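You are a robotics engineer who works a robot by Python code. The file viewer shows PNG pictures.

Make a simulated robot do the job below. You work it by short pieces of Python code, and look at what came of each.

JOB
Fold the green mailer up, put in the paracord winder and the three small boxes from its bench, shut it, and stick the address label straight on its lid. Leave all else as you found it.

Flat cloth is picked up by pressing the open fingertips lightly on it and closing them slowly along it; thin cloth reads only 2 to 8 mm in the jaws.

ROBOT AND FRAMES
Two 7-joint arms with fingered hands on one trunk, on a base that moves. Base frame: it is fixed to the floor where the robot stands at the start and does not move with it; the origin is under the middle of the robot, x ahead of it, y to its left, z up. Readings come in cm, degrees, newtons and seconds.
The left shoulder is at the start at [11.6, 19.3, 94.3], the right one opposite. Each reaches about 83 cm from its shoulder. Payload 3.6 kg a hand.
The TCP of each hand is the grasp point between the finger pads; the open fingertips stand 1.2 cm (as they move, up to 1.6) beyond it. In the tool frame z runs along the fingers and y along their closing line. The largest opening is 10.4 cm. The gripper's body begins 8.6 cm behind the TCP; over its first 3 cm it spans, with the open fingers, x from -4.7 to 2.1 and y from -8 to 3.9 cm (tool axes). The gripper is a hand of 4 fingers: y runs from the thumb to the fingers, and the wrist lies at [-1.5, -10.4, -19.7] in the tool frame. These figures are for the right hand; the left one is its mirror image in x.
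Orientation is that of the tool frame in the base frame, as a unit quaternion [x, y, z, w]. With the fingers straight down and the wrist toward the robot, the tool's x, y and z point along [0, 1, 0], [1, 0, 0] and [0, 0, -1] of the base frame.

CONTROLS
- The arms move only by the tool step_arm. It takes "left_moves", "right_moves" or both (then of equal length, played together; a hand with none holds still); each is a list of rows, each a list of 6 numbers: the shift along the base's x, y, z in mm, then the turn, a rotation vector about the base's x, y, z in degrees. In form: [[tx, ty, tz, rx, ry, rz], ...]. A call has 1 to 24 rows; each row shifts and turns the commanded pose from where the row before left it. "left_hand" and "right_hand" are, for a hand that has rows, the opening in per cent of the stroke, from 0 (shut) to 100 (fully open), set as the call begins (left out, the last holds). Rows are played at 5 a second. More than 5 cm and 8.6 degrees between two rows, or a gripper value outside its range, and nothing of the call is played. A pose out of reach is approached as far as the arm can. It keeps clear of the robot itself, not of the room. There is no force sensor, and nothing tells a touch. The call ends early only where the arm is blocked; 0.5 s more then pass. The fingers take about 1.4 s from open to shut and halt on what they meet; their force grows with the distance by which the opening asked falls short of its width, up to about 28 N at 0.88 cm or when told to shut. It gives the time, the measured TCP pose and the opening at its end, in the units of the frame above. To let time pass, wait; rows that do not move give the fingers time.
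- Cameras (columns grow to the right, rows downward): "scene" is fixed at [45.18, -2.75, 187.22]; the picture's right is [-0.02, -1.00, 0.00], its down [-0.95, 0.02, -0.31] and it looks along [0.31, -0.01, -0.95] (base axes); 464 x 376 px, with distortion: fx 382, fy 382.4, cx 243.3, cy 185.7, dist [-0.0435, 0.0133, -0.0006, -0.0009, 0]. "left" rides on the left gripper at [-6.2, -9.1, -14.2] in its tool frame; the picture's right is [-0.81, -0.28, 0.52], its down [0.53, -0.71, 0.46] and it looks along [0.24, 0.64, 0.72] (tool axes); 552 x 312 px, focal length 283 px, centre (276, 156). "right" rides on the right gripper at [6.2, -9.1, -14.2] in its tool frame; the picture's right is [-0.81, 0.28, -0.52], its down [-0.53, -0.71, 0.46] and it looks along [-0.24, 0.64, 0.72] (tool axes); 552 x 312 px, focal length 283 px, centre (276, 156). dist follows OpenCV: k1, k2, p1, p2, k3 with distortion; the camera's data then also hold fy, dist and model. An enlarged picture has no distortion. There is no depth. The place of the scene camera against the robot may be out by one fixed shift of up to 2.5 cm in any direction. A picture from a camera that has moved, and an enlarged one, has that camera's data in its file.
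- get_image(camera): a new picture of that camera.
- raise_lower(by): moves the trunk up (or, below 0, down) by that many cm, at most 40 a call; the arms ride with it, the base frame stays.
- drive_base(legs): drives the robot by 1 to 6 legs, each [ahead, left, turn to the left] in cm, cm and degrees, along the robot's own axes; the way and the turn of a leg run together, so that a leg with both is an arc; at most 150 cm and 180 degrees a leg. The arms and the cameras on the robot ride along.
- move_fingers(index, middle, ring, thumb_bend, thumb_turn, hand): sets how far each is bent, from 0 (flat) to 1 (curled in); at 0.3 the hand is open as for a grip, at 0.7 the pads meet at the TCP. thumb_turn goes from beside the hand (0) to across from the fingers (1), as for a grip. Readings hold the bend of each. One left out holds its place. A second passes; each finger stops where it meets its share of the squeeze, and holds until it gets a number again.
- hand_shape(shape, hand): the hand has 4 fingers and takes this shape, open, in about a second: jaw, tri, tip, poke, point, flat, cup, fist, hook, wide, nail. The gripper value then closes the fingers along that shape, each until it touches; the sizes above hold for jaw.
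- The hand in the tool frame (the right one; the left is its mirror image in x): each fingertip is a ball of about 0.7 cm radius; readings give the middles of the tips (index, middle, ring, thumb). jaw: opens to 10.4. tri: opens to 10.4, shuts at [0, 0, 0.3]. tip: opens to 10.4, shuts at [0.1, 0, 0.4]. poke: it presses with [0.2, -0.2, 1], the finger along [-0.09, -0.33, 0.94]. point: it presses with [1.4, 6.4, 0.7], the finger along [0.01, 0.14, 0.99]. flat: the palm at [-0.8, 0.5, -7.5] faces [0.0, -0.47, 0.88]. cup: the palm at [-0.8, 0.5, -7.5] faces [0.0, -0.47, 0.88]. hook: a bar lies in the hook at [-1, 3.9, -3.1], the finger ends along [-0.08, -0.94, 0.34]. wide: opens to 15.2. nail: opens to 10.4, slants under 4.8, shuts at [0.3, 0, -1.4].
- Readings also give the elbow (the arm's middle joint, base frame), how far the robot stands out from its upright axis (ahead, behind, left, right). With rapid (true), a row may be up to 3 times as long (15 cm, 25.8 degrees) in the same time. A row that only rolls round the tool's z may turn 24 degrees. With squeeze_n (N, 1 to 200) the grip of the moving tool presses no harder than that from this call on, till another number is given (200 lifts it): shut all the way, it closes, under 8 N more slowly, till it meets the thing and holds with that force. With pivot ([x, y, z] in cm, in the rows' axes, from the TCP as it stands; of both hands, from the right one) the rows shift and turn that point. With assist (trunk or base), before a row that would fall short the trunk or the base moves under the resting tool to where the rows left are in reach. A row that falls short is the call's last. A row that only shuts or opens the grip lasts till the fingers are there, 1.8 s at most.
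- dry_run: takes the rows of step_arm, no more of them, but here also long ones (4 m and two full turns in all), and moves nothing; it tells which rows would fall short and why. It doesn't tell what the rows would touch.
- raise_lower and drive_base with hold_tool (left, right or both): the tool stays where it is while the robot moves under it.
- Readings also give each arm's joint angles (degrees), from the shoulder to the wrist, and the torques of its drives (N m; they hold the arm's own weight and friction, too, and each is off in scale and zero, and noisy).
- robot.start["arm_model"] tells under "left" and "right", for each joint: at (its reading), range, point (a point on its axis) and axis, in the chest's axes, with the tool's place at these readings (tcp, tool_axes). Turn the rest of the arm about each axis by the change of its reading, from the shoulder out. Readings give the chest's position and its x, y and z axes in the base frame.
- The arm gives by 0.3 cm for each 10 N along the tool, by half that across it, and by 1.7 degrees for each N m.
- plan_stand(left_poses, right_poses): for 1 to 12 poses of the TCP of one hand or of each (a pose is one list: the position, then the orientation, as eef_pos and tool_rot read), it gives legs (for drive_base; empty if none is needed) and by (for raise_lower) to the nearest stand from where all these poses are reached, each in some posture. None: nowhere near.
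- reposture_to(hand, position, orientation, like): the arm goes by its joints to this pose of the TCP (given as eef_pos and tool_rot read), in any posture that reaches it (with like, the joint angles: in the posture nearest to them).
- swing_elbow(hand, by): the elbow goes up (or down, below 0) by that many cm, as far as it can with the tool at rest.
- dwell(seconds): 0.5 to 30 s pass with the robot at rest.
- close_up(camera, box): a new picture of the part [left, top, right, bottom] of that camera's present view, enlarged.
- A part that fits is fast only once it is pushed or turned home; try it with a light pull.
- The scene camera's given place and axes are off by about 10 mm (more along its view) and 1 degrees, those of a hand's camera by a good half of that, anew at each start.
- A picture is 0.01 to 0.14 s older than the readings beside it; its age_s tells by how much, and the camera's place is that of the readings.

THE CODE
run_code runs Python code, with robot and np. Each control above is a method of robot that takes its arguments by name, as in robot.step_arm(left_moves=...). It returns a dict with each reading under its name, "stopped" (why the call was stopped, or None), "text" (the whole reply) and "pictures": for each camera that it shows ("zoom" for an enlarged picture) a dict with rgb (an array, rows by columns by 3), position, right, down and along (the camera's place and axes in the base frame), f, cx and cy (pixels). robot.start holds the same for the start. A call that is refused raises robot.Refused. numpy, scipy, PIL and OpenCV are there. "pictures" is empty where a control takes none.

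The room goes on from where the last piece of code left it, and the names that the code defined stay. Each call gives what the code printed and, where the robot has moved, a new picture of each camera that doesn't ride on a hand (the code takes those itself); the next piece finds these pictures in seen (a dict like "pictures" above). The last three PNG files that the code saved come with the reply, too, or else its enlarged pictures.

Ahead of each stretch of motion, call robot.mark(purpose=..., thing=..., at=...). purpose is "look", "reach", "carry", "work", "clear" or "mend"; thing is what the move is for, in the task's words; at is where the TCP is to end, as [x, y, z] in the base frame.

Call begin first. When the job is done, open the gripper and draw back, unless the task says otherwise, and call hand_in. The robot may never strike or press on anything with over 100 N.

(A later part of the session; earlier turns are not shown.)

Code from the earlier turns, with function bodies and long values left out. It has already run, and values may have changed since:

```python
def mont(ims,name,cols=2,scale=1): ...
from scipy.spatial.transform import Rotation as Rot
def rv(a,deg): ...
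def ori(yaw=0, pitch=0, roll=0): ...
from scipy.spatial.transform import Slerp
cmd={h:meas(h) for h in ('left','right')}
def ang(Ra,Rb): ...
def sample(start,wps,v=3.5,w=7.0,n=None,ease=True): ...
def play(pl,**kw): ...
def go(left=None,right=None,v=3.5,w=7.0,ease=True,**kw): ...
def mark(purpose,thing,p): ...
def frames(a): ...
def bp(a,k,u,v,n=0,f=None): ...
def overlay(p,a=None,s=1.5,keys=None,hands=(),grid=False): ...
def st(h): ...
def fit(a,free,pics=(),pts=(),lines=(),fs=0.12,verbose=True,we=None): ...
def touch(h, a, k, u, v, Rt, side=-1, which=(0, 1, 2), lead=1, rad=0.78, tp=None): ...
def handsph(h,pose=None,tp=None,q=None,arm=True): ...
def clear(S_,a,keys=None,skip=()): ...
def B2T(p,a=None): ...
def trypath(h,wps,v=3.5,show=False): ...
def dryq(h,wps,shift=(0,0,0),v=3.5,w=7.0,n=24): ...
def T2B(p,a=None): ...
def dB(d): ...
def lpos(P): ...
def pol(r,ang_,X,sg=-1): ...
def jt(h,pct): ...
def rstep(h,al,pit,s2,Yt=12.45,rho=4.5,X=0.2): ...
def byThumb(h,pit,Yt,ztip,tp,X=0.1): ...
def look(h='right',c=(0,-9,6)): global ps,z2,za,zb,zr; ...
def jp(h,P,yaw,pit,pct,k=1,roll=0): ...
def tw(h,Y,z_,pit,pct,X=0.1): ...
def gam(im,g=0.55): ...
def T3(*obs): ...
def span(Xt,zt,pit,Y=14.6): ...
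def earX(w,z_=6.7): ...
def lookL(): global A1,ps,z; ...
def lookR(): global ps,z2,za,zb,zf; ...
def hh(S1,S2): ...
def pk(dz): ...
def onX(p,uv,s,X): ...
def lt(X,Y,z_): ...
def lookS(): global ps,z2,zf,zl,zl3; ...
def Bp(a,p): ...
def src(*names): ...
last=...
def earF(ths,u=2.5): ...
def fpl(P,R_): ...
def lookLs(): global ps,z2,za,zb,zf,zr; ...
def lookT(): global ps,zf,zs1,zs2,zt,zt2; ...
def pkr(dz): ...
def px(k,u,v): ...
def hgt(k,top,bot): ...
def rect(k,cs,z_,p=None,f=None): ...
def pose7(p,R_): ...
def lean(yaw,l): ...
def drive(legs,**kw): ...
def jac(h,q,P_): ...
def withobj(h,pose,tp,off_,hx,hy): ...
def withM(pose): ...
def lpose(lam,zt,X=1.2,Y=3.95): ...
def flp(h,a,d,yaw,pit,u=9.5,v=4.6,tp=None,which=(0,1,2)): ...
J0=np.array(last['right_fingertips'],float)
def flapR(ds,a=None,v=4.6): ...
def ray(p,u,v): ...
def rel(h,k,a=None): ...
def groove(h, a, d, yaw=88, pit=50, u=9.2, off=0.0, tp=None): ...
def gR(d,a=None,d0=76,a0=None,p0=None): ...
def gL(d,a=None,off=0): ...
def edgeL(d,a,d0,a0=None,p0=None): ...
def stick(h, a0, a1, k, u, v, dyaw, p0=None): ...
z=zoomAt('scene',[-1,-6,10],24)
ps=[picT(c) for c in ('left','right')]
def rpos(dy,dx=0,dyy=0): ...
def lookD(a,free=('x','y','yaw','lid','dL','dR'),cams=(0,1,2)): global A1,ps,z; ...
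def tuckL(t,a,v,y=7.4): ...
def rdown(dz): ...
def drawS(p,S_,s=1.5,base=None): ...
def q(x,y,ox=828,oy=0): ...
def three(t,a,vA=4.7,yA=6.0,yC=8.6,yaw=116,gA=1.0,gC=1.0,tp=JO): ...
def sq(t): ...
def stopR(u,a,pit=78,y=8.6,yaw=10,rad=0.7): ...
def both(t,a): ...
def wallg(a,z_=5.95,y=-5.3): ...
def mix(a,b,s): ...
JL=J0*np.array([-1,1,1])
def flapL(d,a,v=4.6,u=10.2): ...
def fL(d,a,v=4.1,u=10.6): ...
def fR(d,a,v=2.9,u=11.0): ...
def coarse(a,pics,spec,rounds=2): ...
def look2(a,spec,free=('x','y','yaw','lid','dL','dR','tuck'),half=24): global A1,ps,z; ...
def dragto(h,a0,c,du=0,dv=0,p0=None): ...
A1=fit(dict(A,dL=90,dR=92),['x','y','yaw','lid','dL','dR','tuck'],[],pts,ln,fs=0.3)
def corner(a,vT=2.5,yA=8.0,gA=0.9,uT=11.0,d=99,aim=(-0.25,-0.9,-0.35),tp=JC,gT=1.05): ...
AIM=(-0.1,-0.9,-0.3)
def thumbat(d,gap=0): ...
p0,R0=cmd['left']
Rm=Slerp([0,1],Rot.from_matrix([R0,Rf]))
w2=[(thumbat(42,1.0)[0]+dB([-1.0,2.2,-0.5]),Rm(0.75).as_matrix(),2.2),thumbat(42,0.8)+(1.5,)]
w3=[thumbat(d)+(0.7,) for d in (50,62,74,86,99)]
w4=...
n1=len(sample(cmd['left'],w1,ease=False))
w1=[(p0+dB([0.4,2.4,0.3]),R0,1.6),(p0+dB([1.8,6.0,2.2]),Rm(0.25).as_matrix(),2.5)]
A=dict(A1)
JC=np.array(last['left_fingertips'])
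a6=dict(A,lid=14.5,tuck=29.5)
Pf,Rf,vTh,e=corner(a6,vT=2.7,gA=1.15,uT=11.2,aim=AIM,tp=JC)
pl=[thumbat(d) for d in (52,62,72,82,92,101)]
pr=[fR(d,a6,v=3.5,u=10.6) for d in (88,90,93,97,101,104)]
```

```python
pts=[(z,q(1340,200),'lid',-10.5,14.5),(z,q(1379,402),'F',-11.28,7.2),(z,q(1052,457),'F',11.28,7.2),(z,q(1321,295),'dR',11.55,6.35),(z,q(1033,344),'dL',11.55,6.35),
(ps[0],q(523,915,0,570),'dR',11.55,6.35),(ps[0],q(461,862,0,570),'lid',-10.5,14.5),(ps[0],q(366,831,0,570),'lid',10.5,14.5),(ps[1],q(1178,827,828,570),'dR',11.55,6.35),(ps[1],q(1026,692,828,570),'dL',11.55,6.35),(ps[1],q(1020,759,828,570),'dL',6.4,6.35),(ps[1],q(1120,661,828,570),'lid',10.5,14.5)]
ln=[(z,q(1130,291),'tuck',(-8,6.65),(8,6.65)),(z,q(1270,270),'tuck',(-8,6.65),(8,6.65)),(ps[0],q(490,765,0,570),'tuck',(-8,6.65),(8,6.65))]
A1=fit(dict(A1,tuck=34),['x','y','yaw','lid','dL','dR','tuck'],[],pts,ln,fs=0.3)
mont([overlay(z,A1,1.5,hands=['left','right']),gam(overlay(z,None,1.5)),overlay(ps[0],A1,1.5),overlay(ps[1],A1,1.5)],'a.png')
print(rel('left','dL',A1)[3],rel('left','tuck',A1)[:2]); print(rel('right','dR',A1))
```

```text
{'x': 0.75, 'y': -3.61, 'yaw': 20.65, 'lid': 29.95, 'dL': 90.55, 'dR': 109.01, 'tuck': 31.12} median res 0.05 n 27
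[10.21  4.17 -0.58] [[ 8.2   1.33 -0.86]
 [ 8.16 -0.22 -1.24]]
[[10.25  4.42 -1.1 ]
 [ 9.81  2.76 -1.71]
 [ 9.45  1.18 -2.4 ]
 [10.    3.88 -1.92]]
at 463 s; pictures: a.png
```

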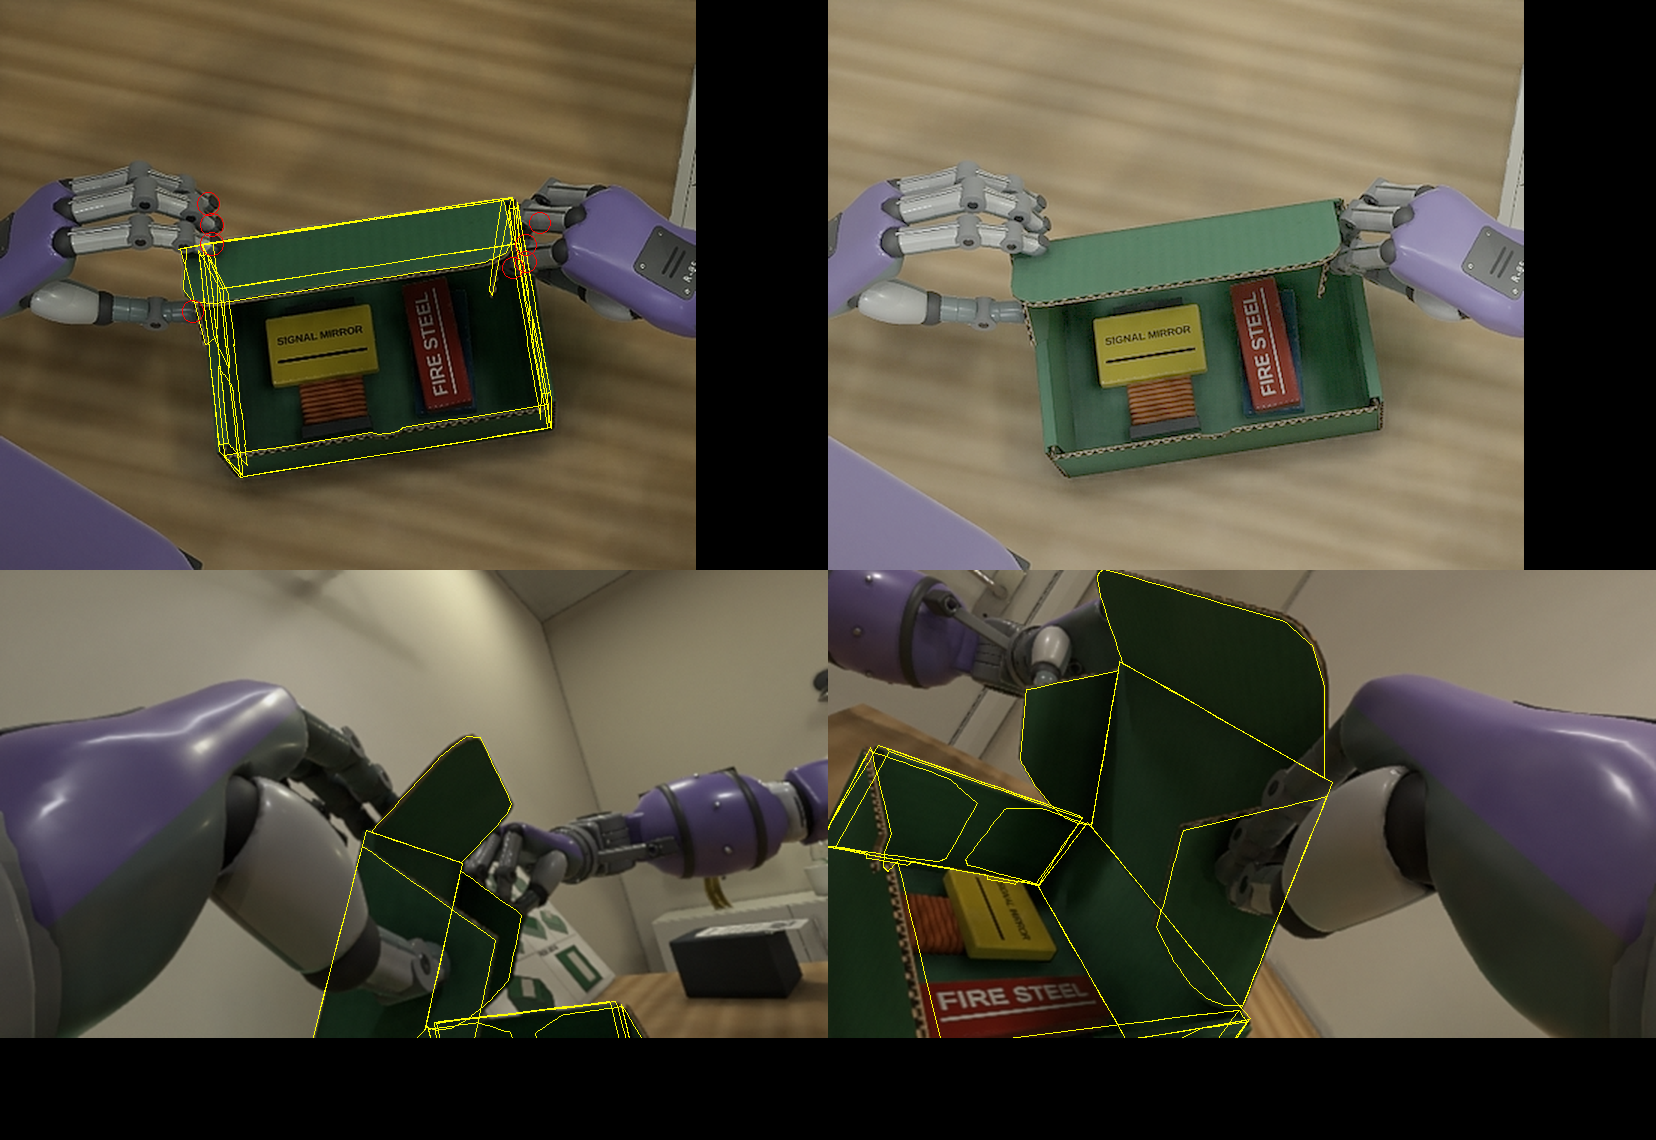

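```python
A=dict(A1); yb=A['yaw']
def rigid(h,a0,c,sh=(0,0,0),frac=1.0,p0=None):
    p,R_=p0 or cmd[h]; H=frames(a0)['lid'][0]; Q=rv(dB([0,1,0]),-(c-a0['lid'])); t=p+R_@np.array(last[h+'_fingertips'])[0]
    R2=rv(dB([0,1,0]),-(c-a0['lid'])*frac)@R_; return H+Q@(t-H)-R2@np.array(last[h+'_fingertips'])[0]+dB(sh),R2
pl=[];pr=[]
for c,dy,du in ((30.5,-0.35,0),(33,-0.45,0),(37,-0.45,0.05),(41,-0.45,0.1),(45,-0.45,0.1),(48.5,-0.45,0.1),(51,-0.45,0.1)):
    pl.append(rigid('left',A,c,(0,dy,-du),0.8)); pr.append(dragto('right',A,c,0.1*(c-30)/21,-0.7*min(1,(c-30)/10)))
print(dryq('left',pl+[rigid('left',A,68,(0,-0.45,0),0.7)]),dryq('right',pr))
b=dict(A,lid=51,dL=98); print(clear(handsph('left',pl[-1],arm=False),b)[:4],clear(handsph('right',pr[-1],arm=False),b)[:4])
mark('work','mailer lid (lower it with the flaps inside)',pl[-1][0])
r=play({'left':pl,'right':pr})
look2(dict(A,lid=50,dL=97,dR=107,tuck=31),{'lid':(5,1)},('x','y','yaw','lid'))
print(rel('left','dL',A1)[3],rel('left','tuck',A1)[0]); print(rel('right','dR',A1)); st('left')
```

```text
every row is in reach every row is in reach
[(0.0, 'tuck', 'f0'), (0.1, 'dL', 'thumb'), (0.3, 'lid', 'f1'), (2.8, 'iL', 'thumb')] [(0.0, 'dR', 'f1'), (0.0, 'lid', 'f1'), (0.7, 'tuck', 'f0'), (3.4, 'iR', 'thumb')]
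left t 465.4 at [-5.23  4.39 14.72] err [ 0.11 -0.03 -0.08] rot err [-0.3  0.1 -0.2] w 4.65 q [36.4, 18.8, -4.8, 100.2, 120.6, -63.6, -80.4]
right t 465.4 at [  3.14 -14.47  11.95] err [0.13 0.02 0.03] rot err [-0.2  0.2 -0. ] w 0.0 q [67.4, 50.4, -42.7, 81.3, 142.2, -55.2, -86.7]
{'x': 1.05, 'y': -3.48, 'yaw': 22.91, 'lid': 54.35} median res 0.082 n 657
[11.3   3.43 -0.3 ] [ 8.19  0.79 -1.03]
[[11.14  3.4  -0.67]
 [10.18  2.17 -1.48]
 [ 9.39  0.78 -2.34]
 [10.84  3.03 -1.55]]
left bend [0.49, 0.53, 0.56, 0.53, 1.0] tips [[-0.61, 3.43, 0.4], [1.04, 2.93, 0.46], [2.8, 2.65, 0.12], [-0.11, -2.84, 0.35]] tq [5.63, 3.86, 3.02, 5.75, 0.01, 0.44, -0.14] 
 tipsT [[-5.4, 2.69, 17.78], [-3.84, 3.26, 17.3], [-2.26, 4.13, 17.16], [-5.52, 5.02, 11.94]]
at 465 s; pictures: scene, a.png
```

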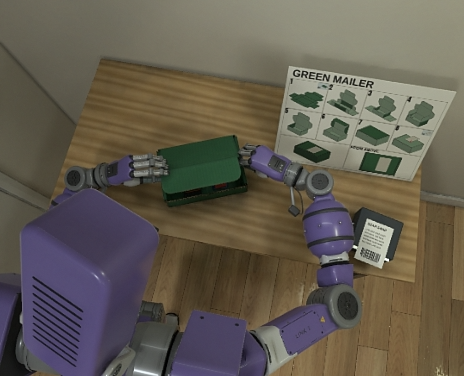

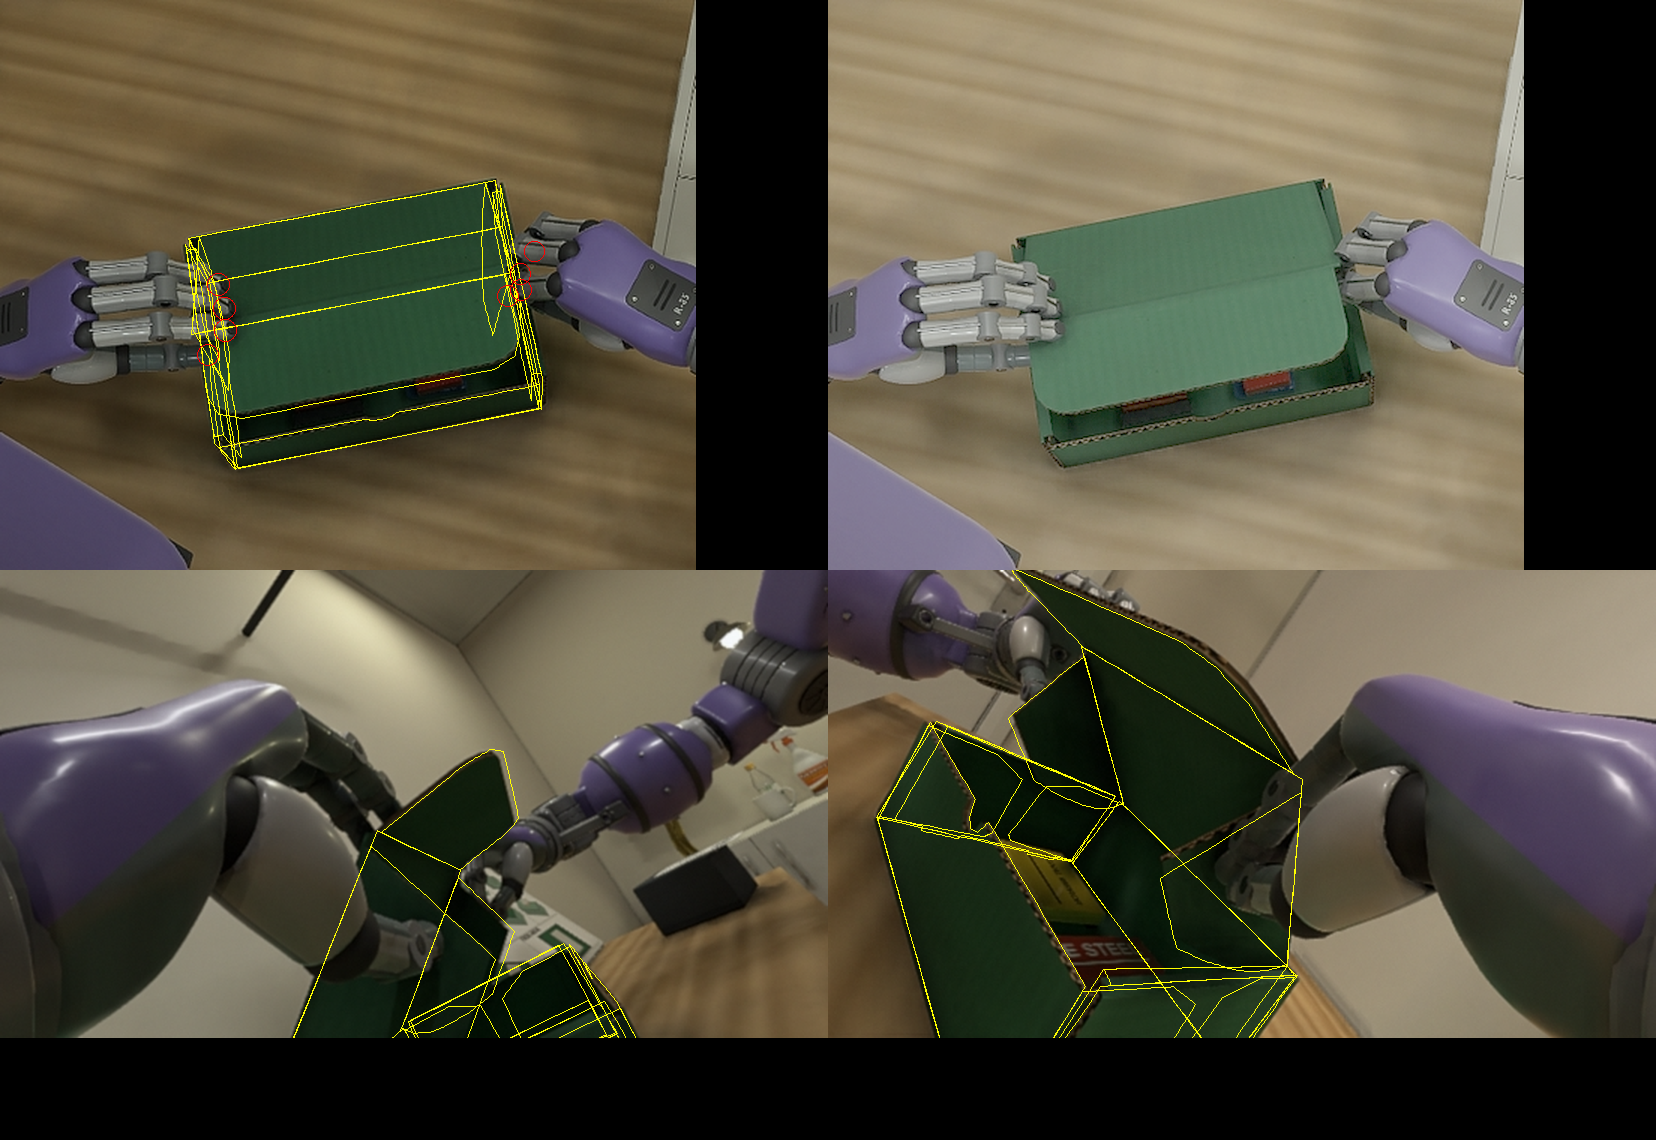

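```python
A=dict(A1,tuck=29); yb=A['yaw']
p0,R0=cmd['left']; Rb=ori(yb-103,36)
pb,_=touch('left',A,'B',1.5,5.6,Rb,side=-1,which=(0,1,2,3),lead=0,rad=1.2,tp=JL); print('backstop',T2B(pb))
Rm=Slerp([0,1],Rot.from_matrix([R0,Rb]))
wl1=[(p0+dB([0.9,1.6,1.6]),R0,1.5),(p0+dB([2.5,5.0,3.0]),Rm(0.15).as_matrix(),2.5)]
wl2=[(B2T([6,14.5,15]),Rm(0.55).as_matrix()),(B2T([11.3,8,10]),Rm(0.9).as_matrix()),(pb+dB([1.3,0.8,0.6]),Rb,2.5),(pb,Rb,1.2)]
print(dryq('left',wl1+wl2)); Q=trypath('left',wl1+wl2)
aS=dict(A,lid=42,dL=89,dR=89)
for i,x in enumerate(sample(cmd['left'],wl1+wl2)): print(i,T2B(x[0]).round(1),clear(handsph('left',x,tp=JC if i<6 else JL,arm=False),aS)[:2])
JR=np.array(last['right_fingertips'])
def tk(a,c,t,v,y=-1.5,yaw=38,pit=42,rad=0.9):
    b=dict(a,lid=c,tuck=t); R_=ori(a['yaw']+yaw,pit); return bp(b,'tuck',y,v,-rad)-R_@J0[2],R_
hov=tk(A,42,29,5.7,rad=3.5); p1,R1=cmd['right']
wr1=[(p1+dB([-0.5,-2.2,0.8]),R1,1.5),(p1+dB([-2.5,-4.0,4.5]),R1,3)]
wr2=[(B2T([-6.5,-13,22]),ori(yb+48,44)),(hov[0]+dB([-0.5,-3,1]),hov[1]),hov+(2.5,)]
seqT=((42,29,5.7),(48,45,5.6),(54,60,5.4),(54,80,5.0),(54,102,4.6),(64,102,4.4),(72,101,4.2))
wr3=[tk(A,*s_) for s_ in seqT]
print(dryq('right',wr1+wr2+wr3)); Q=trypath('right',wr1+wr2+wr3)
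for i,x in enumerate(sample(cmd['right'],wr1+wr2)): print(i,T2B(x[0]).round(1),clear(handsph('right',x,tp=J0,arm=False),aS)[:2])
for s_,x in zip(seqT,wr3): print(s_,T2B(x[0]).round(1),clear(handsph('right',x,tp=J0,arm=False),dict(aS,lid=s_[0],tuck=s_[1]))[:3],clear(handsph('right',x,tp=J0,arm=False),dict(aS,lid=s_[0],tuck=s_[1]),['tuck'],skip=('f2',)))
```

```text
backstop [9.84 1.95 5.59]
every row is in reach
left n 13 maxerr 0.0 at 7 maxstep [8. 4. 5. 9. 4. 4. 3.] min [ 37.  15. -26.  50.  99. -76. -82.] max [ 77.  30.  -1. 102. 122. -64. -71.] end [ 75.  15. -26.  53.  99. -72. -81.]
0 [-2.5 10.3 15.3] [(-0.5, 'tuck', 'f1'), (-0.2, 'lid', 'f2')]
1 [-2.  11.2 16.3] [(-0.6, 'tuck', 'f0'), (0.3, 'lid', 'f1')]
2 [-1.  13.2 17.2] [(1.0, 'tuck', 'f0'), (1.2, 'lid', 'f1')]
3 [ 0.5 14.7 17.4] [(2.2, 'lid', 'f0'), (2.5, 'dL', 'f0')]
4 [ 3.7 14.6 16. ] [(2.5, 'dL', 'f0'), (2.5, 'lid', 'f0')]
5 [ 6.5 13.9 14.5] [(3.2, 'dL', 'f0'), (3.2, 'lid', 'f0')]
6 [ 8.4 11.5 12.7] [(2.4, 'dL', 'f0'), (2.4, 'lid', 'f0')]
7 [10.3  9.2 10.9] [(2.7, 'lid', 'f0'), (3.1, 'dL', 'thumb')]
8 [11.3  7.   9.3] [(2.5, 'B', 'f0'), (2.5, 'lid', 'f0')]
9 [11.2  5.   7.8] [(1.8, 'B', 'f0'), (1.8, 'lid', 'f0')]
10 [11.2  3.   6.4] [(1.6, 'B', 'f0'), (1.6, 'lid', 'f0')]
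11 [10.3  2.2  5.8] [(0.8, 'B', 'f0'), (0.8, 'lid', 'f0')]
12 [9.8 2.  5.6] [(0.3, 'B', 'f0'), (0.3, 'lid', 'f0')]
every row is in reach
right n 16 maxerr 0.1 at 12 maxstep [ 8.  6.  7.  9. 18. 10. 20.] min [ 47.  51. -57.  79.  92. -60. -87.] max [ 80.  70. -36. 131. 143. -10. -17.] end [ 47.  60. -44. 120. 112. -15. -60.]
0 [ -2.6 -11.5  12.2] [(-0.6, 'dR', 'f0'), (1.6, 'lid', 'f1')]
1 [ -2.9 -12.8  12.6] [(0.7, 'dR', 'f0'), (2.5, 'lid', 'f1')]
2 [ -3.9 -14.   14.5] [(2.0, 'dR', 'f0'), (3.5, 'tuck', 'f0')]
3 [ -5.1 -14.8  16.8] [(3.9, 'tuck', 'f0'), (4.0, 'dR', 'f0')]
4 [ -5.9 -13.8  19.8] [(2.5, 'tuck', 'f0'), (4.9, 'lid', 'f1')]
5 [ -6.5 -12.2  22.2] [(1.5, 'tuck', 'f0'), (5.4, 'lid', 'f2')]
6 [-6.7 -9.1 23.1] [(0.7, 'tuck', 'thumb'), (5.3, 'lid', 'f2')]
7 [-6.8 -6.  24. ] [(1.3, 'tuck', 'thumb'), (6.1, 'lid', 'f2')]
8 [-6.9 -2.9 25. ] [(2.3, 'tuck', 'thumb'), (7.0, 'lid', 'f2')]
9 [-6.6 -0.6 24.4] [(1.7, 'tuck', 'thumb'), (6.4, 'lid', 'f2')]
10 [-6.4  0.5 24.1] [(1.3, 'tuck', 'thumb'), (6.0, 'lid', 'f2')]
(42, 29, 5.7) [-7.5  0.5 21.7] [(-0.5, 'tuck', 'f1'), (5.1, 'lid', 'f2'), (10.3, 'dR', 'f2')] [(-0.5, 'tuck', 'f1')]
(48, 45, 5.6) [-9.3  0.5 18.7] [(-0.2, 'tuck', 'f1'), (5.0, 'lid', 'f2'), (10.2, 'dR', 'f2')] [(-0.2, 'tuck', 'f1')]
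(54, 60, 5.4) [-10.2   0.5  15.6] [(0.2, 'tuck', 'f2'), (4.7, 'lid', 'f2'), (7.5, 'F', 'thumb')] [(0.2, 'tuck', 'f1')]
(54, 80, 5.0) [-9.3  0.5 14. ] [(0.2, 'tuck', 'f2'), (3.7, 'lid', 'f2'), (5.8, 'F', 'thumb')] [(0.5, 'tuck', 'f1')]
(54, 102, 4.6) [-7.8  0.5 12.9] [(0.2, 'tuck', 'f2'), (2.3, 'lid', 'f2'), (4.5, 'F', 'thumb')] [(0.8, 'tuck', 'f1')]
(64, 102, 4.4) [-8.6  0.5 10.6] [(0.2, 'tuck', 'f2'), (1.6, 'lid', 'f2'), (2.3, 'F', 'thumb')] [(1.0, 'tuck', 'f1')]
(72, 101, 4.2) [-9.   0.5  8.7] [(0.2, 'tuck', 'f2'), (1.0, 'F', 'f1'), (1.1, 'lid', 'f2')] [(1.0, 'tuck', 'f1')]
at 465 s; pictures: scene
```

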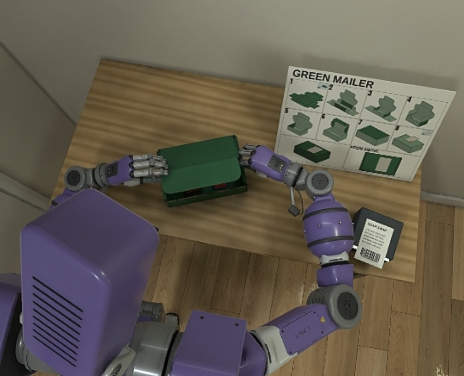

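```python
mark('clear','dust flaps of the mailer',wr1[-1][0])
r=go(left=wl1,right=wr1,ease=False)
look2(dict(A,lid=44,dL=89,dR=89,tuck=29),{'lid':(10,1)},('x','y','yaw','lid'))
```

```text
left t 466.8 at [-4.88  9.96 17.46] err [ 0.11 -0.04 -0.34] rot err [ 0.2  0.1 -0. ] w 5.96 q [39.6, 28.2, -1.5, 101.7, 123.1, -65.9, -73.1]
right t 466.8 at [  2.35 -18.86  16.55] err [0.09 0.29 0.13] rot err [-0.3  0.2 -0. ] w 0.0 q [67.5, 55.9, -36.7, 83.0, 143.0, -60.6, -81.7]
{'x': 1.28, 'y': -3.45, 'yaw': 23.06, 'lid': 50.5} median res 0.177 n 702
at 467 s; pictures: scene, a.png
```

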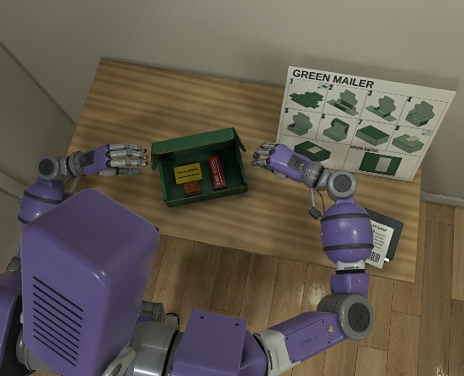

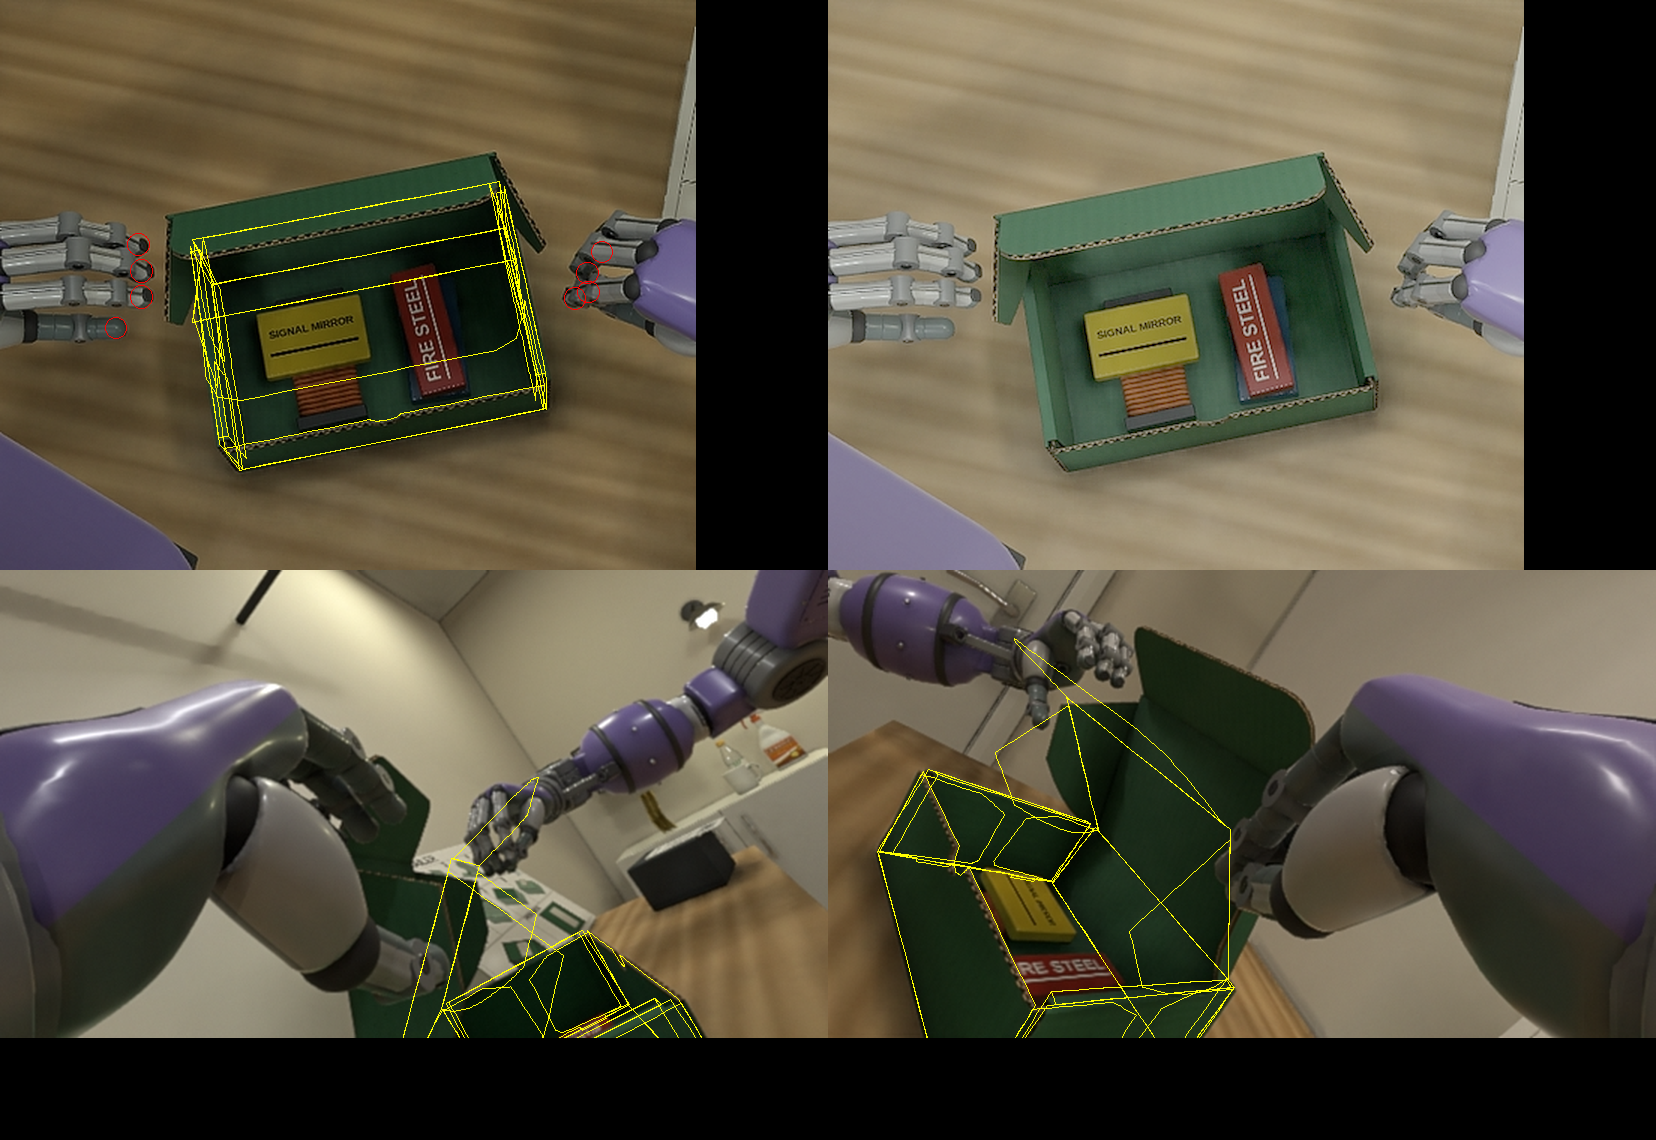

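```python
pts=[(z,q(1321,155),'lid',-10.5,14.5),(z,q(996,217),'lid',10.5,14.5),(z,q(1374,383),'F',-11.28,7.2),(z,q(1052,448),'F',11.28,7.2),(z,q(1372,243),'dR',11.55,6.35),(z,q(995,322),'dL',11.55,6.35),(z,q(1007,323),'dL',6.4,6.35),
(ps[1],q(1047,762,828,570),'dL',6.4,6.35),(ps[1],q(1141,697,828,570),'lid',10.5,14.5)]
ln=[(z,q(1130,238),'tuck',(-8,6.65),(8,6.65)),(z,q(1270,210),'tuck',(-8,6.65),(8,6.65))]
A1=fit(dict(A1,lid=22,tuck=30,dL=62,dR=72),['x','y','yaw','lid','dL','dR','tuck'],[],pts,ln,fs=0.3)
mont([overlay(z,A1,1.5,hands=['left','right']),overlay(ps[1],A1,1.5)],'a.png')
A=dict(A1); yb=A['yaw']
JC=jt('left',44)
def corner2(a,uA=12.4,yA=7.2,gA=0.9,uT=10.0,d=100,aim=(-0.3,-0.85,-0.2),tp=None,gT=1.0):
    tp=JC if tp is None else tp
    b=dict(a,dL=d); f=frames(b); PA=bp(b,'lid',yA,uA,-gA,f); D=np.linalg.norm(tp[0]-tp[3])
    vs=np.linspace(1.5,5.5,401); Q=np.array([bp(b,'dL',uT,v,-gT,f) for v in vs]); i=np.abs(np.linalg.norm(Q-PA,axis=1)-D).argmin(); PC=Q[i]
    e=(PA-PC)/np.linalg.norm(PA-PC); fw=np.array(aim)@np.array([f['lid'][2],f['lid'][1],f['lid'][3]]); zz=fw-e*(fw@e); zz/=np.linalg.norm(zz)
    et=(tp[0]-tp[3])/D; zt=np.array([0,0,1.])-et*et[2]; zt/=np.linalg.norm(zt)
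    R_=np.c_[np.cross(e,zz),e,zz]@np.c_[np.cross(et,zt),et,zt].T
    return PC-R_@tp[3],R_,vs[i],np.linalg.norm(PA-PC)-D
for au in (-0.4,-0.2,0.0):
  for c in (21,54,75):
    a=dict(A,lid=c,tuck=30); p,R_,v,e=corner2(a,aim=(au,-0.8,0.5)); S_=handsph('left',(p,R_),tp=JC,arm=False); b=dict(a,dL=100); o,U,V,N=frames(b)['lid']
    print(au,c,round(v,1),T2B(p).round(1),'wr',(p+R_@np.array([1.5,-10.4,-19.7])).round(0),((p+JC@R_.T-o)@N).round(1),clear([s_ for s_ in S_ if s_[2]=='f0'][:-1],b)[:1],clear([s_ for s_ in S_ if s_[2]=='thumb'][:-1],b)[:2],dryq('left',[(p,R_)])[:40])
```

```text
{'x': 1.38, 'y': -3.38, 'yaw': 23.37, 'lid': 23.6, 'dL': 73.33, 'dR': 70.02, 'tuck': 30.83} median res 0.043 n 20
-0.4 21 3.2 [ 4.2  9.4 17.6] wr [-6. 28. 21.] [-0.9 -1.7 -2.7  3.3] [(0.8, 'lid', 'f0')] [(1.2, 'dL', 'thumb'), (2.6, 'lid', 'thumb')] every row is in reach
-0.4 54 3.2 [-0.9  9.4 13.8] wr [-13.  25.  17.] [-0.9 -1.7 -2.7  3.3] [(0.8, 'lid', 'f0')] [(1.2, 'dL', 'thumb'), (2.6, 'lid', 'thumb')] every row is in reach
-0.4 75 3.2 [-2.6  9.4 10.1] wr [-15.  24.  13.] [-0.9 -1.7 -2.7  3.3] [(0.8, 'lid', 'f0')] [(-0.2, 'oL', 'thumb'), (-0.2, 'sL', 'thumb')] every row is in reach
-0.2 21 3.2 [ 4.2  9.3 17.5] wr [-4. 28. 18.] [-0.9 -1.5 -2.4  3.3] [(0.9, 'lid', 'f0')] [(1.2, 'dL', 'thumb'), (2.5, 'lid', 'thumb')] every row is in reach
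-0.2 54 3.2 [-0.8  9.3 13.7] wr [-9. 26. 17.] [-0.9 -1.5 -2.4  3.3] [(0.9, 'lid', 'f0')] [(1.2, 'dL', 'thumb'), (2.5, 'lid', 'thumb')] every row is in reach
-0.2 75 3.2 [-2.6  9.3 10.1] wr [-12.  25.  14.] [-0.9 -1.5 -2.4  3.3] [(0.9, 'lid', 'f0')] [(-0.1, 'oL', 'thumb'), (-0.1, 'sL', 'thumb')] every row is in reach
0.0 21 3.2 [ 4.2  9.3 17.5] wr [-1. 29. 16.] [-0.9 -1.3 -2.1  3.3] [(1.0, 'lid', 'f0')] [(1.2, 'dL', 'thumb'), (2.4, 'lid', 'thumb')] every row is in reach
0.0 54 3.2 [-0.8  9.3 13.7] wr [-6. 27. 15.] [-0.9 -1.3 -2.1  3.3] [(1.0, 'lid', 'f0')] [(1.2, 'dL', 'thumb'), (2.4, 'lid', 'thumb')] every row is in reach
0.0 75 3.2 [-2.5  9.3 10.1] wr [-8. 26. 14.] [-0.9 -1.3 -2.1  3.3] [(1.0, 'lid', 'f0')] [(-0.1, 'oL', 'thumb'), (-0.1, 'sL', 'thumb')] every row is in reach
at 467 s; pictures: scene, a.png
```

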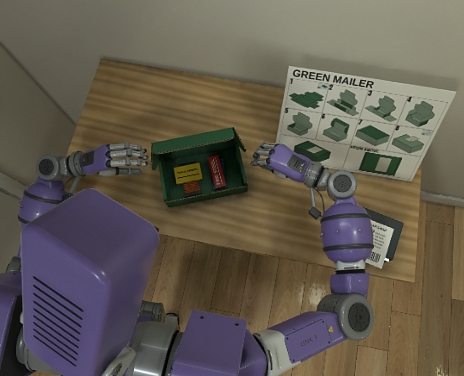

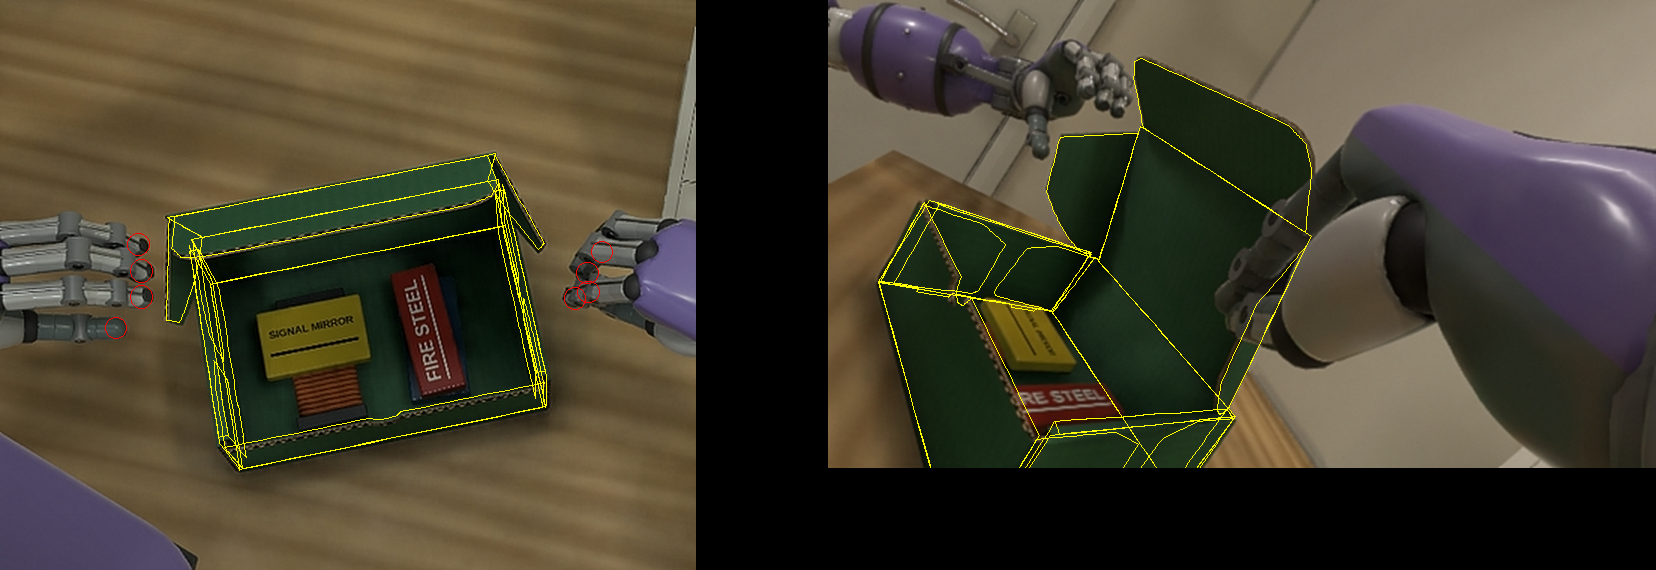

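```python
AIM2=(-0.3,-0.8,0.5)
a6=dict(A,lid=22.5)
Pf,Rf,vTh,e=corner2(a6,gA=1.4,d=98,aim=AIM2); print(vTh,e)
def thumbat(d,gap=0): return bp(dict(a6,dL=d),'dL',10.0,vTh,-1.0-gap)-Rf@JC[3],Rf
p0,R0=cmd['left']; Rm=Slerp([0,1],Rot.from_matrix([R0,Rf])); print(ang(R0,Rf))
wl=[(B2T([3.0,15.3,17.5]),Rm(0.55).as_matrix(),2.5),(thumbat(66,0.5)[0]+dB([0.8,1.6,0.2]),Rm(0.95).as_matrix(),2),thumbat(66,0.5)+(1.2,)]
def fR(d,a,v=3.2,u=10.6): return touch('right',dict(a,dR=d),'dR',u,v,ori(a['yaw']+52,46),side=-1,lead=0,tp=J0,rad=1.02)
pr0=fR(58,a6); wr=[(pr0[0]+dB([-1.2,-1.8,0]),pr0[1],2.5),pr0+(1.2,)]
print(dryq('left',wl),dryq('right',wr))
for i,x in enumerate(sample(cmd['left'],wl)): print(i,T2B(x[0]).round(1),clear(handsph('left',x,tp=jt('left',58 if i<2 else 44),arm=False),A)[:2])
for i,x in enumerate(sample(cmd['right'],wr)): print(i,T2B(x[0]).round(1),clear(handsph('right',x,tp=J0,arm=False),A)[:2])
```

```text
2.48 -0.0008503963979649143
48.864799668907395
every row is in reach every row is in reach
0 [-0.1 14.9 17.8] [(1.7, 'dL', 'f2'), (1.7, 'lid', 'f2')]
1 [ 0.7 15.  17.7] [(1.5, 'dL', 'f1'), (1.5, 'lid', 'f2')]
2 [ 1.5 15.1 17.6] [(1.5, 'dL', 'f1'), (2.0, 'lid', 'f1')]
3 [ 2.4 15.2 17.6] [(1.7, 'dL', 'f0'), (1.9, 'lid', 'f1')]
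4 [ 3.3 15.1 17.6] [(1.7, 'dL', 'f0'), (1.9, 'lid', 'f0')]
5 [ 4.3 14.3 17.8] [(1.3, 'dL', 'f0'), (1.3, 'lid', 'f0')]
6 [ 5.3 13.5 18. ] [(1.7, 'dL', 'f0'), (1.7, 'lid', 'f0')]
7 [ 6.1 12.6 18.1] [(2.6, 'dL', 'f0'), (2.6, 'lid', 'f0')]
8 [ 5.6 11.7 18. ] [(1.6, 'dL', 'thumb'), (2.1, 'lid', 'f0')]
9 [ 5.4 11.2 17.9] [(1.1, 'dL', 'thumb'), (1.9, 'lid', 'f0')]
0 [ -4.3 -15.   16.5] [(2.6, 'dR', 'f1'), (6.0, 'tuck', 'f1')]
1 [ -2.  -15.2  16.5] [(1.2, 'dR', 'f0'), (5.4, 'tuck', 'f1')]
2 [  0.4 -15.5  16.6] [(1.7, 'dR', 'f0'), (5.0, 'lid', 'f1')]
3 [  2.  -15.3  16.6] [(2.0, 'dR', 'f0'), (4.2, 'lid', 'f0')]
4 [  2.6 -14.4  16.6] [(1.4, 'dR', 'f0'), (3.1, 'lid', 'f0')]
5 [  2.9 -13.9  16.6] [(1.0, 'dR', 'f0'), (2.5, 'lid', 'f0')]
at 467 s; pictures: scene
```

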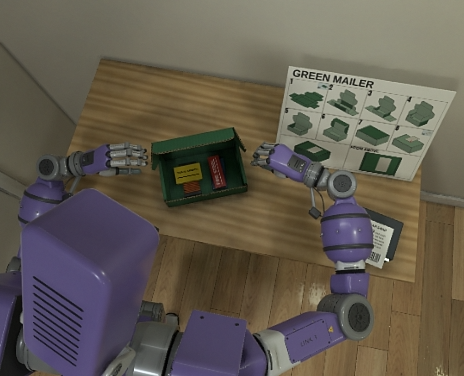

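```python
JC=jt('left',49)
Pf,Rf,vTh,e=corner2(a6,gA=1.4,d=98,aim=AIM2); print(vTh,e)
wl=[(B2T([3.0,15.5,17.5]),Rm(0.55).as_matrix(),2.5),(thumbat(66,0.5)[0]+dB([0.8,1.6,0.2]),Rm(0.95).as_matrix(),2),thumbat(66,0.3)+(1.2,)]
mark('mend','dust flaps and lid of the mailer',Pf)
r=go(left=wl,right=wr,left_hand=49)
JC=np.array(last['left_fingertips']); Pf,Rf,vTh,e=corner2(a6,gA=1.3,d=98,aim=AIM2); print(vTh,e)
pl=[thumbat(d) for d in (70,77,84,91,97,100)]; pr=[fR(d,a6) for d in (68,76,84,92,98,102)]
mark('work','both dust flaps of the mailer',Pf)
r=play({'left':pl,'right':pr})
look2(dict(A,lid=23,dL=99,dR=101),{'lid':(3,1)},('x','y','yaw','lid'))
print(rel('left','dL',A1)[3],rel('left','lid',A1)[0]); print(rel('right','dR',A1)); st('left')
```

```text
3.34 -5.224772516854159e-07
left t 469.1 at [ 1.33  9.03 17.47] err [-0.04 -0.04 -0.31] rot err [-0.1  0.2 -0.1] w 5.1 q [50.0, 38.2, -17.6, 98.9, 113.2, -44.5, -15.4]
right t 469.1 at [  9.65 -14.83  16.62] err [ 0.1   0.15 -0.01] rot err [-0.1  0.3  0.3] w 0.0 q [82.3, 39.9, -42.4, 60.8, 136.2, -68.1, -82.3]
3.37 -0.0013345502428032674
left t 470.7 at [ 1.41  6.78 17.32] err [ 0.04  0.04 -0.22] rot err [0.3 0.1 0.1] w 5.25 q [51.4, 36.8, -20.7, 99.9, 109.4, -42.0, -12.8]
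right t 470.7 at [  7.68 -13.16  16.42] err [0.04 0.22 0.14] rot err [-0.1  0.3  0. ] w 0.0 q [78.0, 42.4, -41.6, 70.2, 135.7, -62.8, -79.9]
{'x': 1.26, 'y': -3.37, 'yaw': 23.66, 'lid': 25.23} median res 0.092 n 752
[ 9.75  2.91 -0.97] [ 7.   12.04 -1.98]
[[10.76  2.76 -0.79]
 [10.28  1.1  -1.6 ]
 [10.18 -0.29 -2.55]
 [10.54  2.34 -1.67]]
left bend [0.5, 0.51, 0.5, 0.51, 1.0] tips [[-0.59, 3.22, 0.43], [1.17, 3.34, 0.36], [2.81, 3.29, 0.06], [0.14, -3.55, 0.31]] tq [9.17, 5.14, 6.87, 6.59, 0.72, 0.79, 0.0] 
 tipsT [[3.73, 5.36, 19.19], [4.82, 6.0, 17.96], [5.71, 6.85, 16.84], [-1.45, 7.45, 15.3]]
at 471 s; pictures: scene, a.png
```

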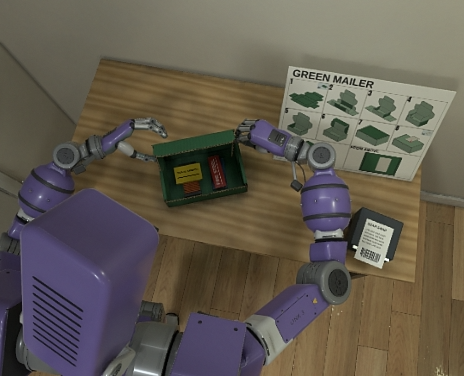

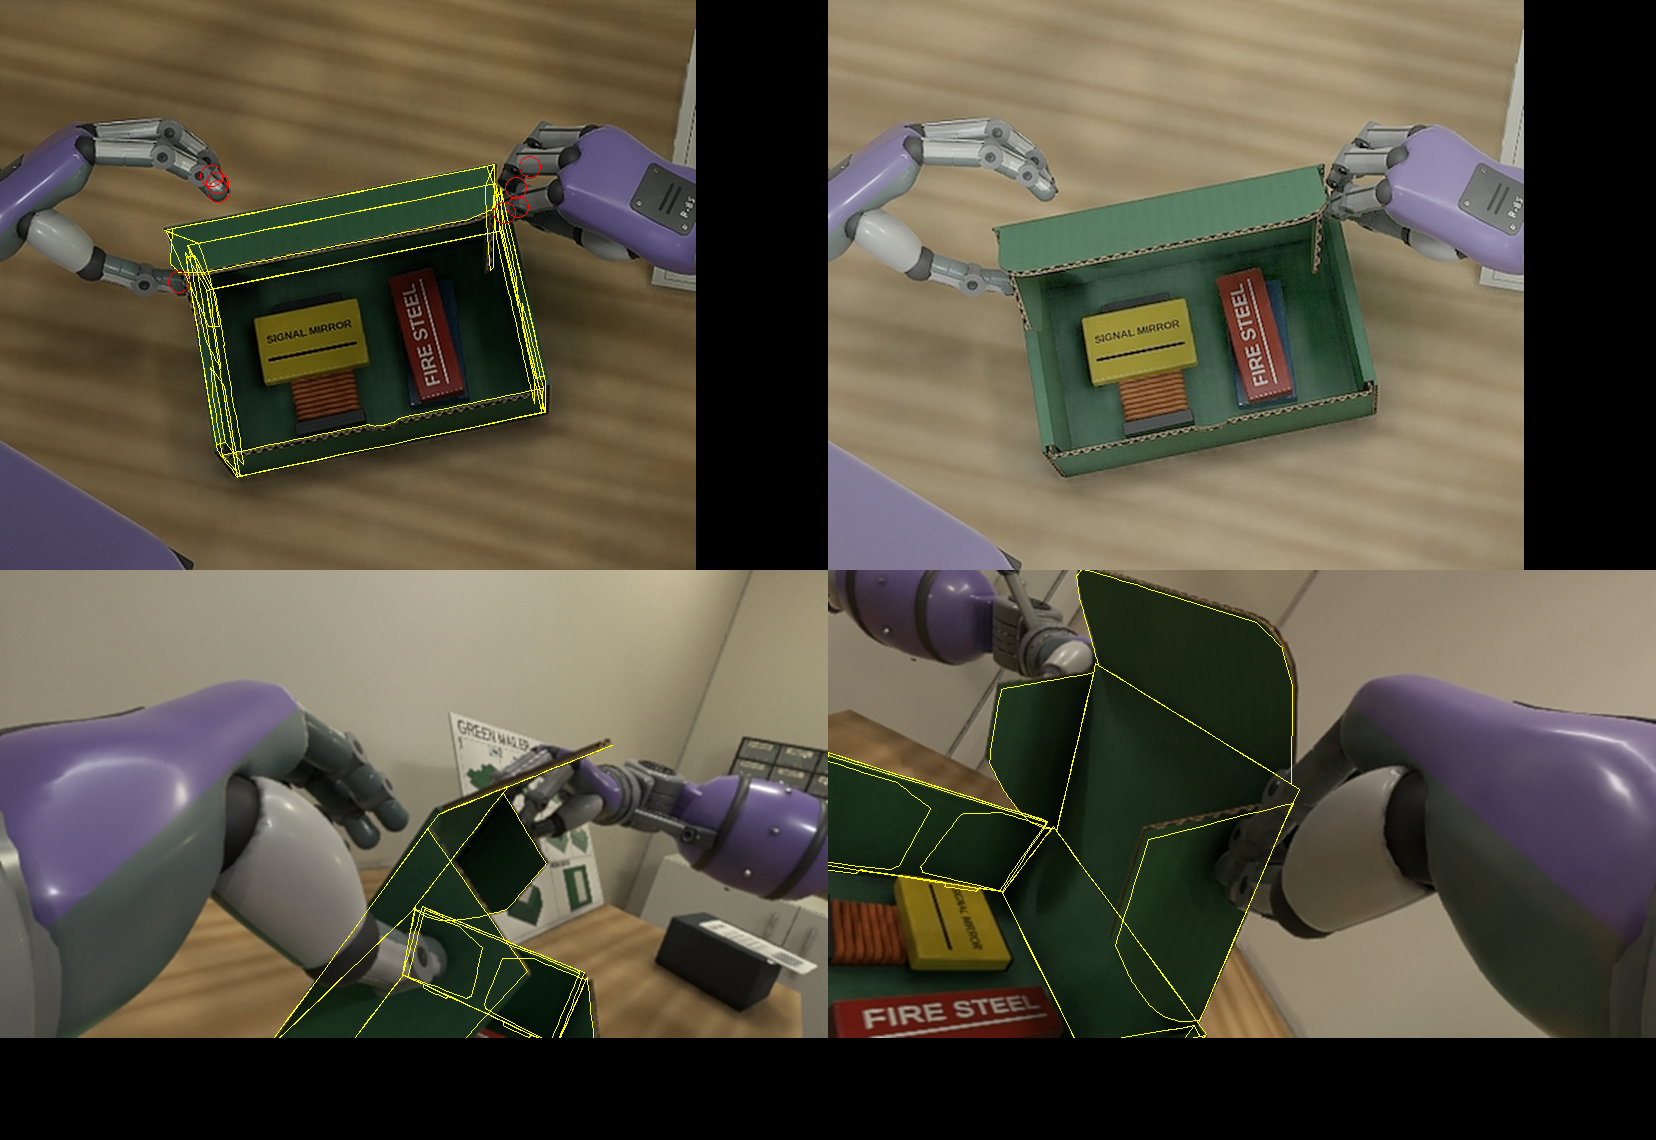

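```python
A=dict(A1); yb=A['yaw']; JC=np.array(last['left_fingertips'])
pl=[];pr=[]
for c,gA,uA in ((25,1.3,12.3),(27,0.9,12.4),(31,0.85,12.4),(36,0.85,12.3),(41,0.85,12.2),(46,0.85,12.1),(50,0.85,12.05),(52,0.85,12.0)):
    a=dict(A,lid=c); pl.append(corner2(a,uA=uA,gA=gA,uT=uA-2.4,d=101,aim=(-0.3+0.15*(c-25)/27,-0.8,0.5))[:2]); pr.append(fR(101,a,v=3.0,u=10.7))
print(dryq('left',pl),dryq('right',pr))
mark('work','mailer lid (lower it with the flaps inside)',pl[-1][0])
r=play({'left':pl,'right':pr})
look2(dict(A,lid=52,dL=100,dR=102,tuck=29),{'lid':(5,1)},('x','y','yaw','lid'))
print(rel('left','dL',A1)[3],rel('left','lid',A1)[0]); print(rel('right','dR',A1)); st('left')
```

```text
every row is in reach every row is in reach
left t 473.1 at [-2.98  4.74 13.3 ] err [ 0.1   0.01 -0.12] rot err [-0.2  0.4  0.2] w 5.2 q [37.3, 26.4, -11.6, 103.0, 114.2, -46.8, -49.5]
right t 473.1 at [  4.31 -14.79  12.15] err [-0.02  0.08 -0.02] rot err [-0.1  0.3 -0. ] w 0.0 q [69.5, 46.4, -40.1, 74.8, 138.9, -61.7, -85.6]
{'x': 0.86, 'y': -3.92, 'yaw': 24.87, 'lid': 49.09} median res 0.119 n 793
[ 8.82  4.26 -1.16] [ 7.49 11.32 -0.79]
[[10.29  3.58 -0.77]
 [ 9.27  2.23 -1.65]
 [ 8.71  0.97 -2.62]
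 [10.    3.26 -1.68]]
left bend [0.5, 0.51, 0.5, 0.5, 1.0] tips [[-0.57, 3.23, 0.43], [1.17, 3.34, 0.36], [2.81, 3.29, 0.06], [0.01, -3.44, 0.33]] tq [6.6, 5.92, 4.19, 6.29, 0.35, 0.13, -0.08] 
 tipsT [[-1.6, 3.2, 15.88], [-0.12, 3.85, 15.22], [1.16, 4.71, 14.58], [-4.82, 5.46, 10.47]]
at 473 s; pictures: scene, a.png
```

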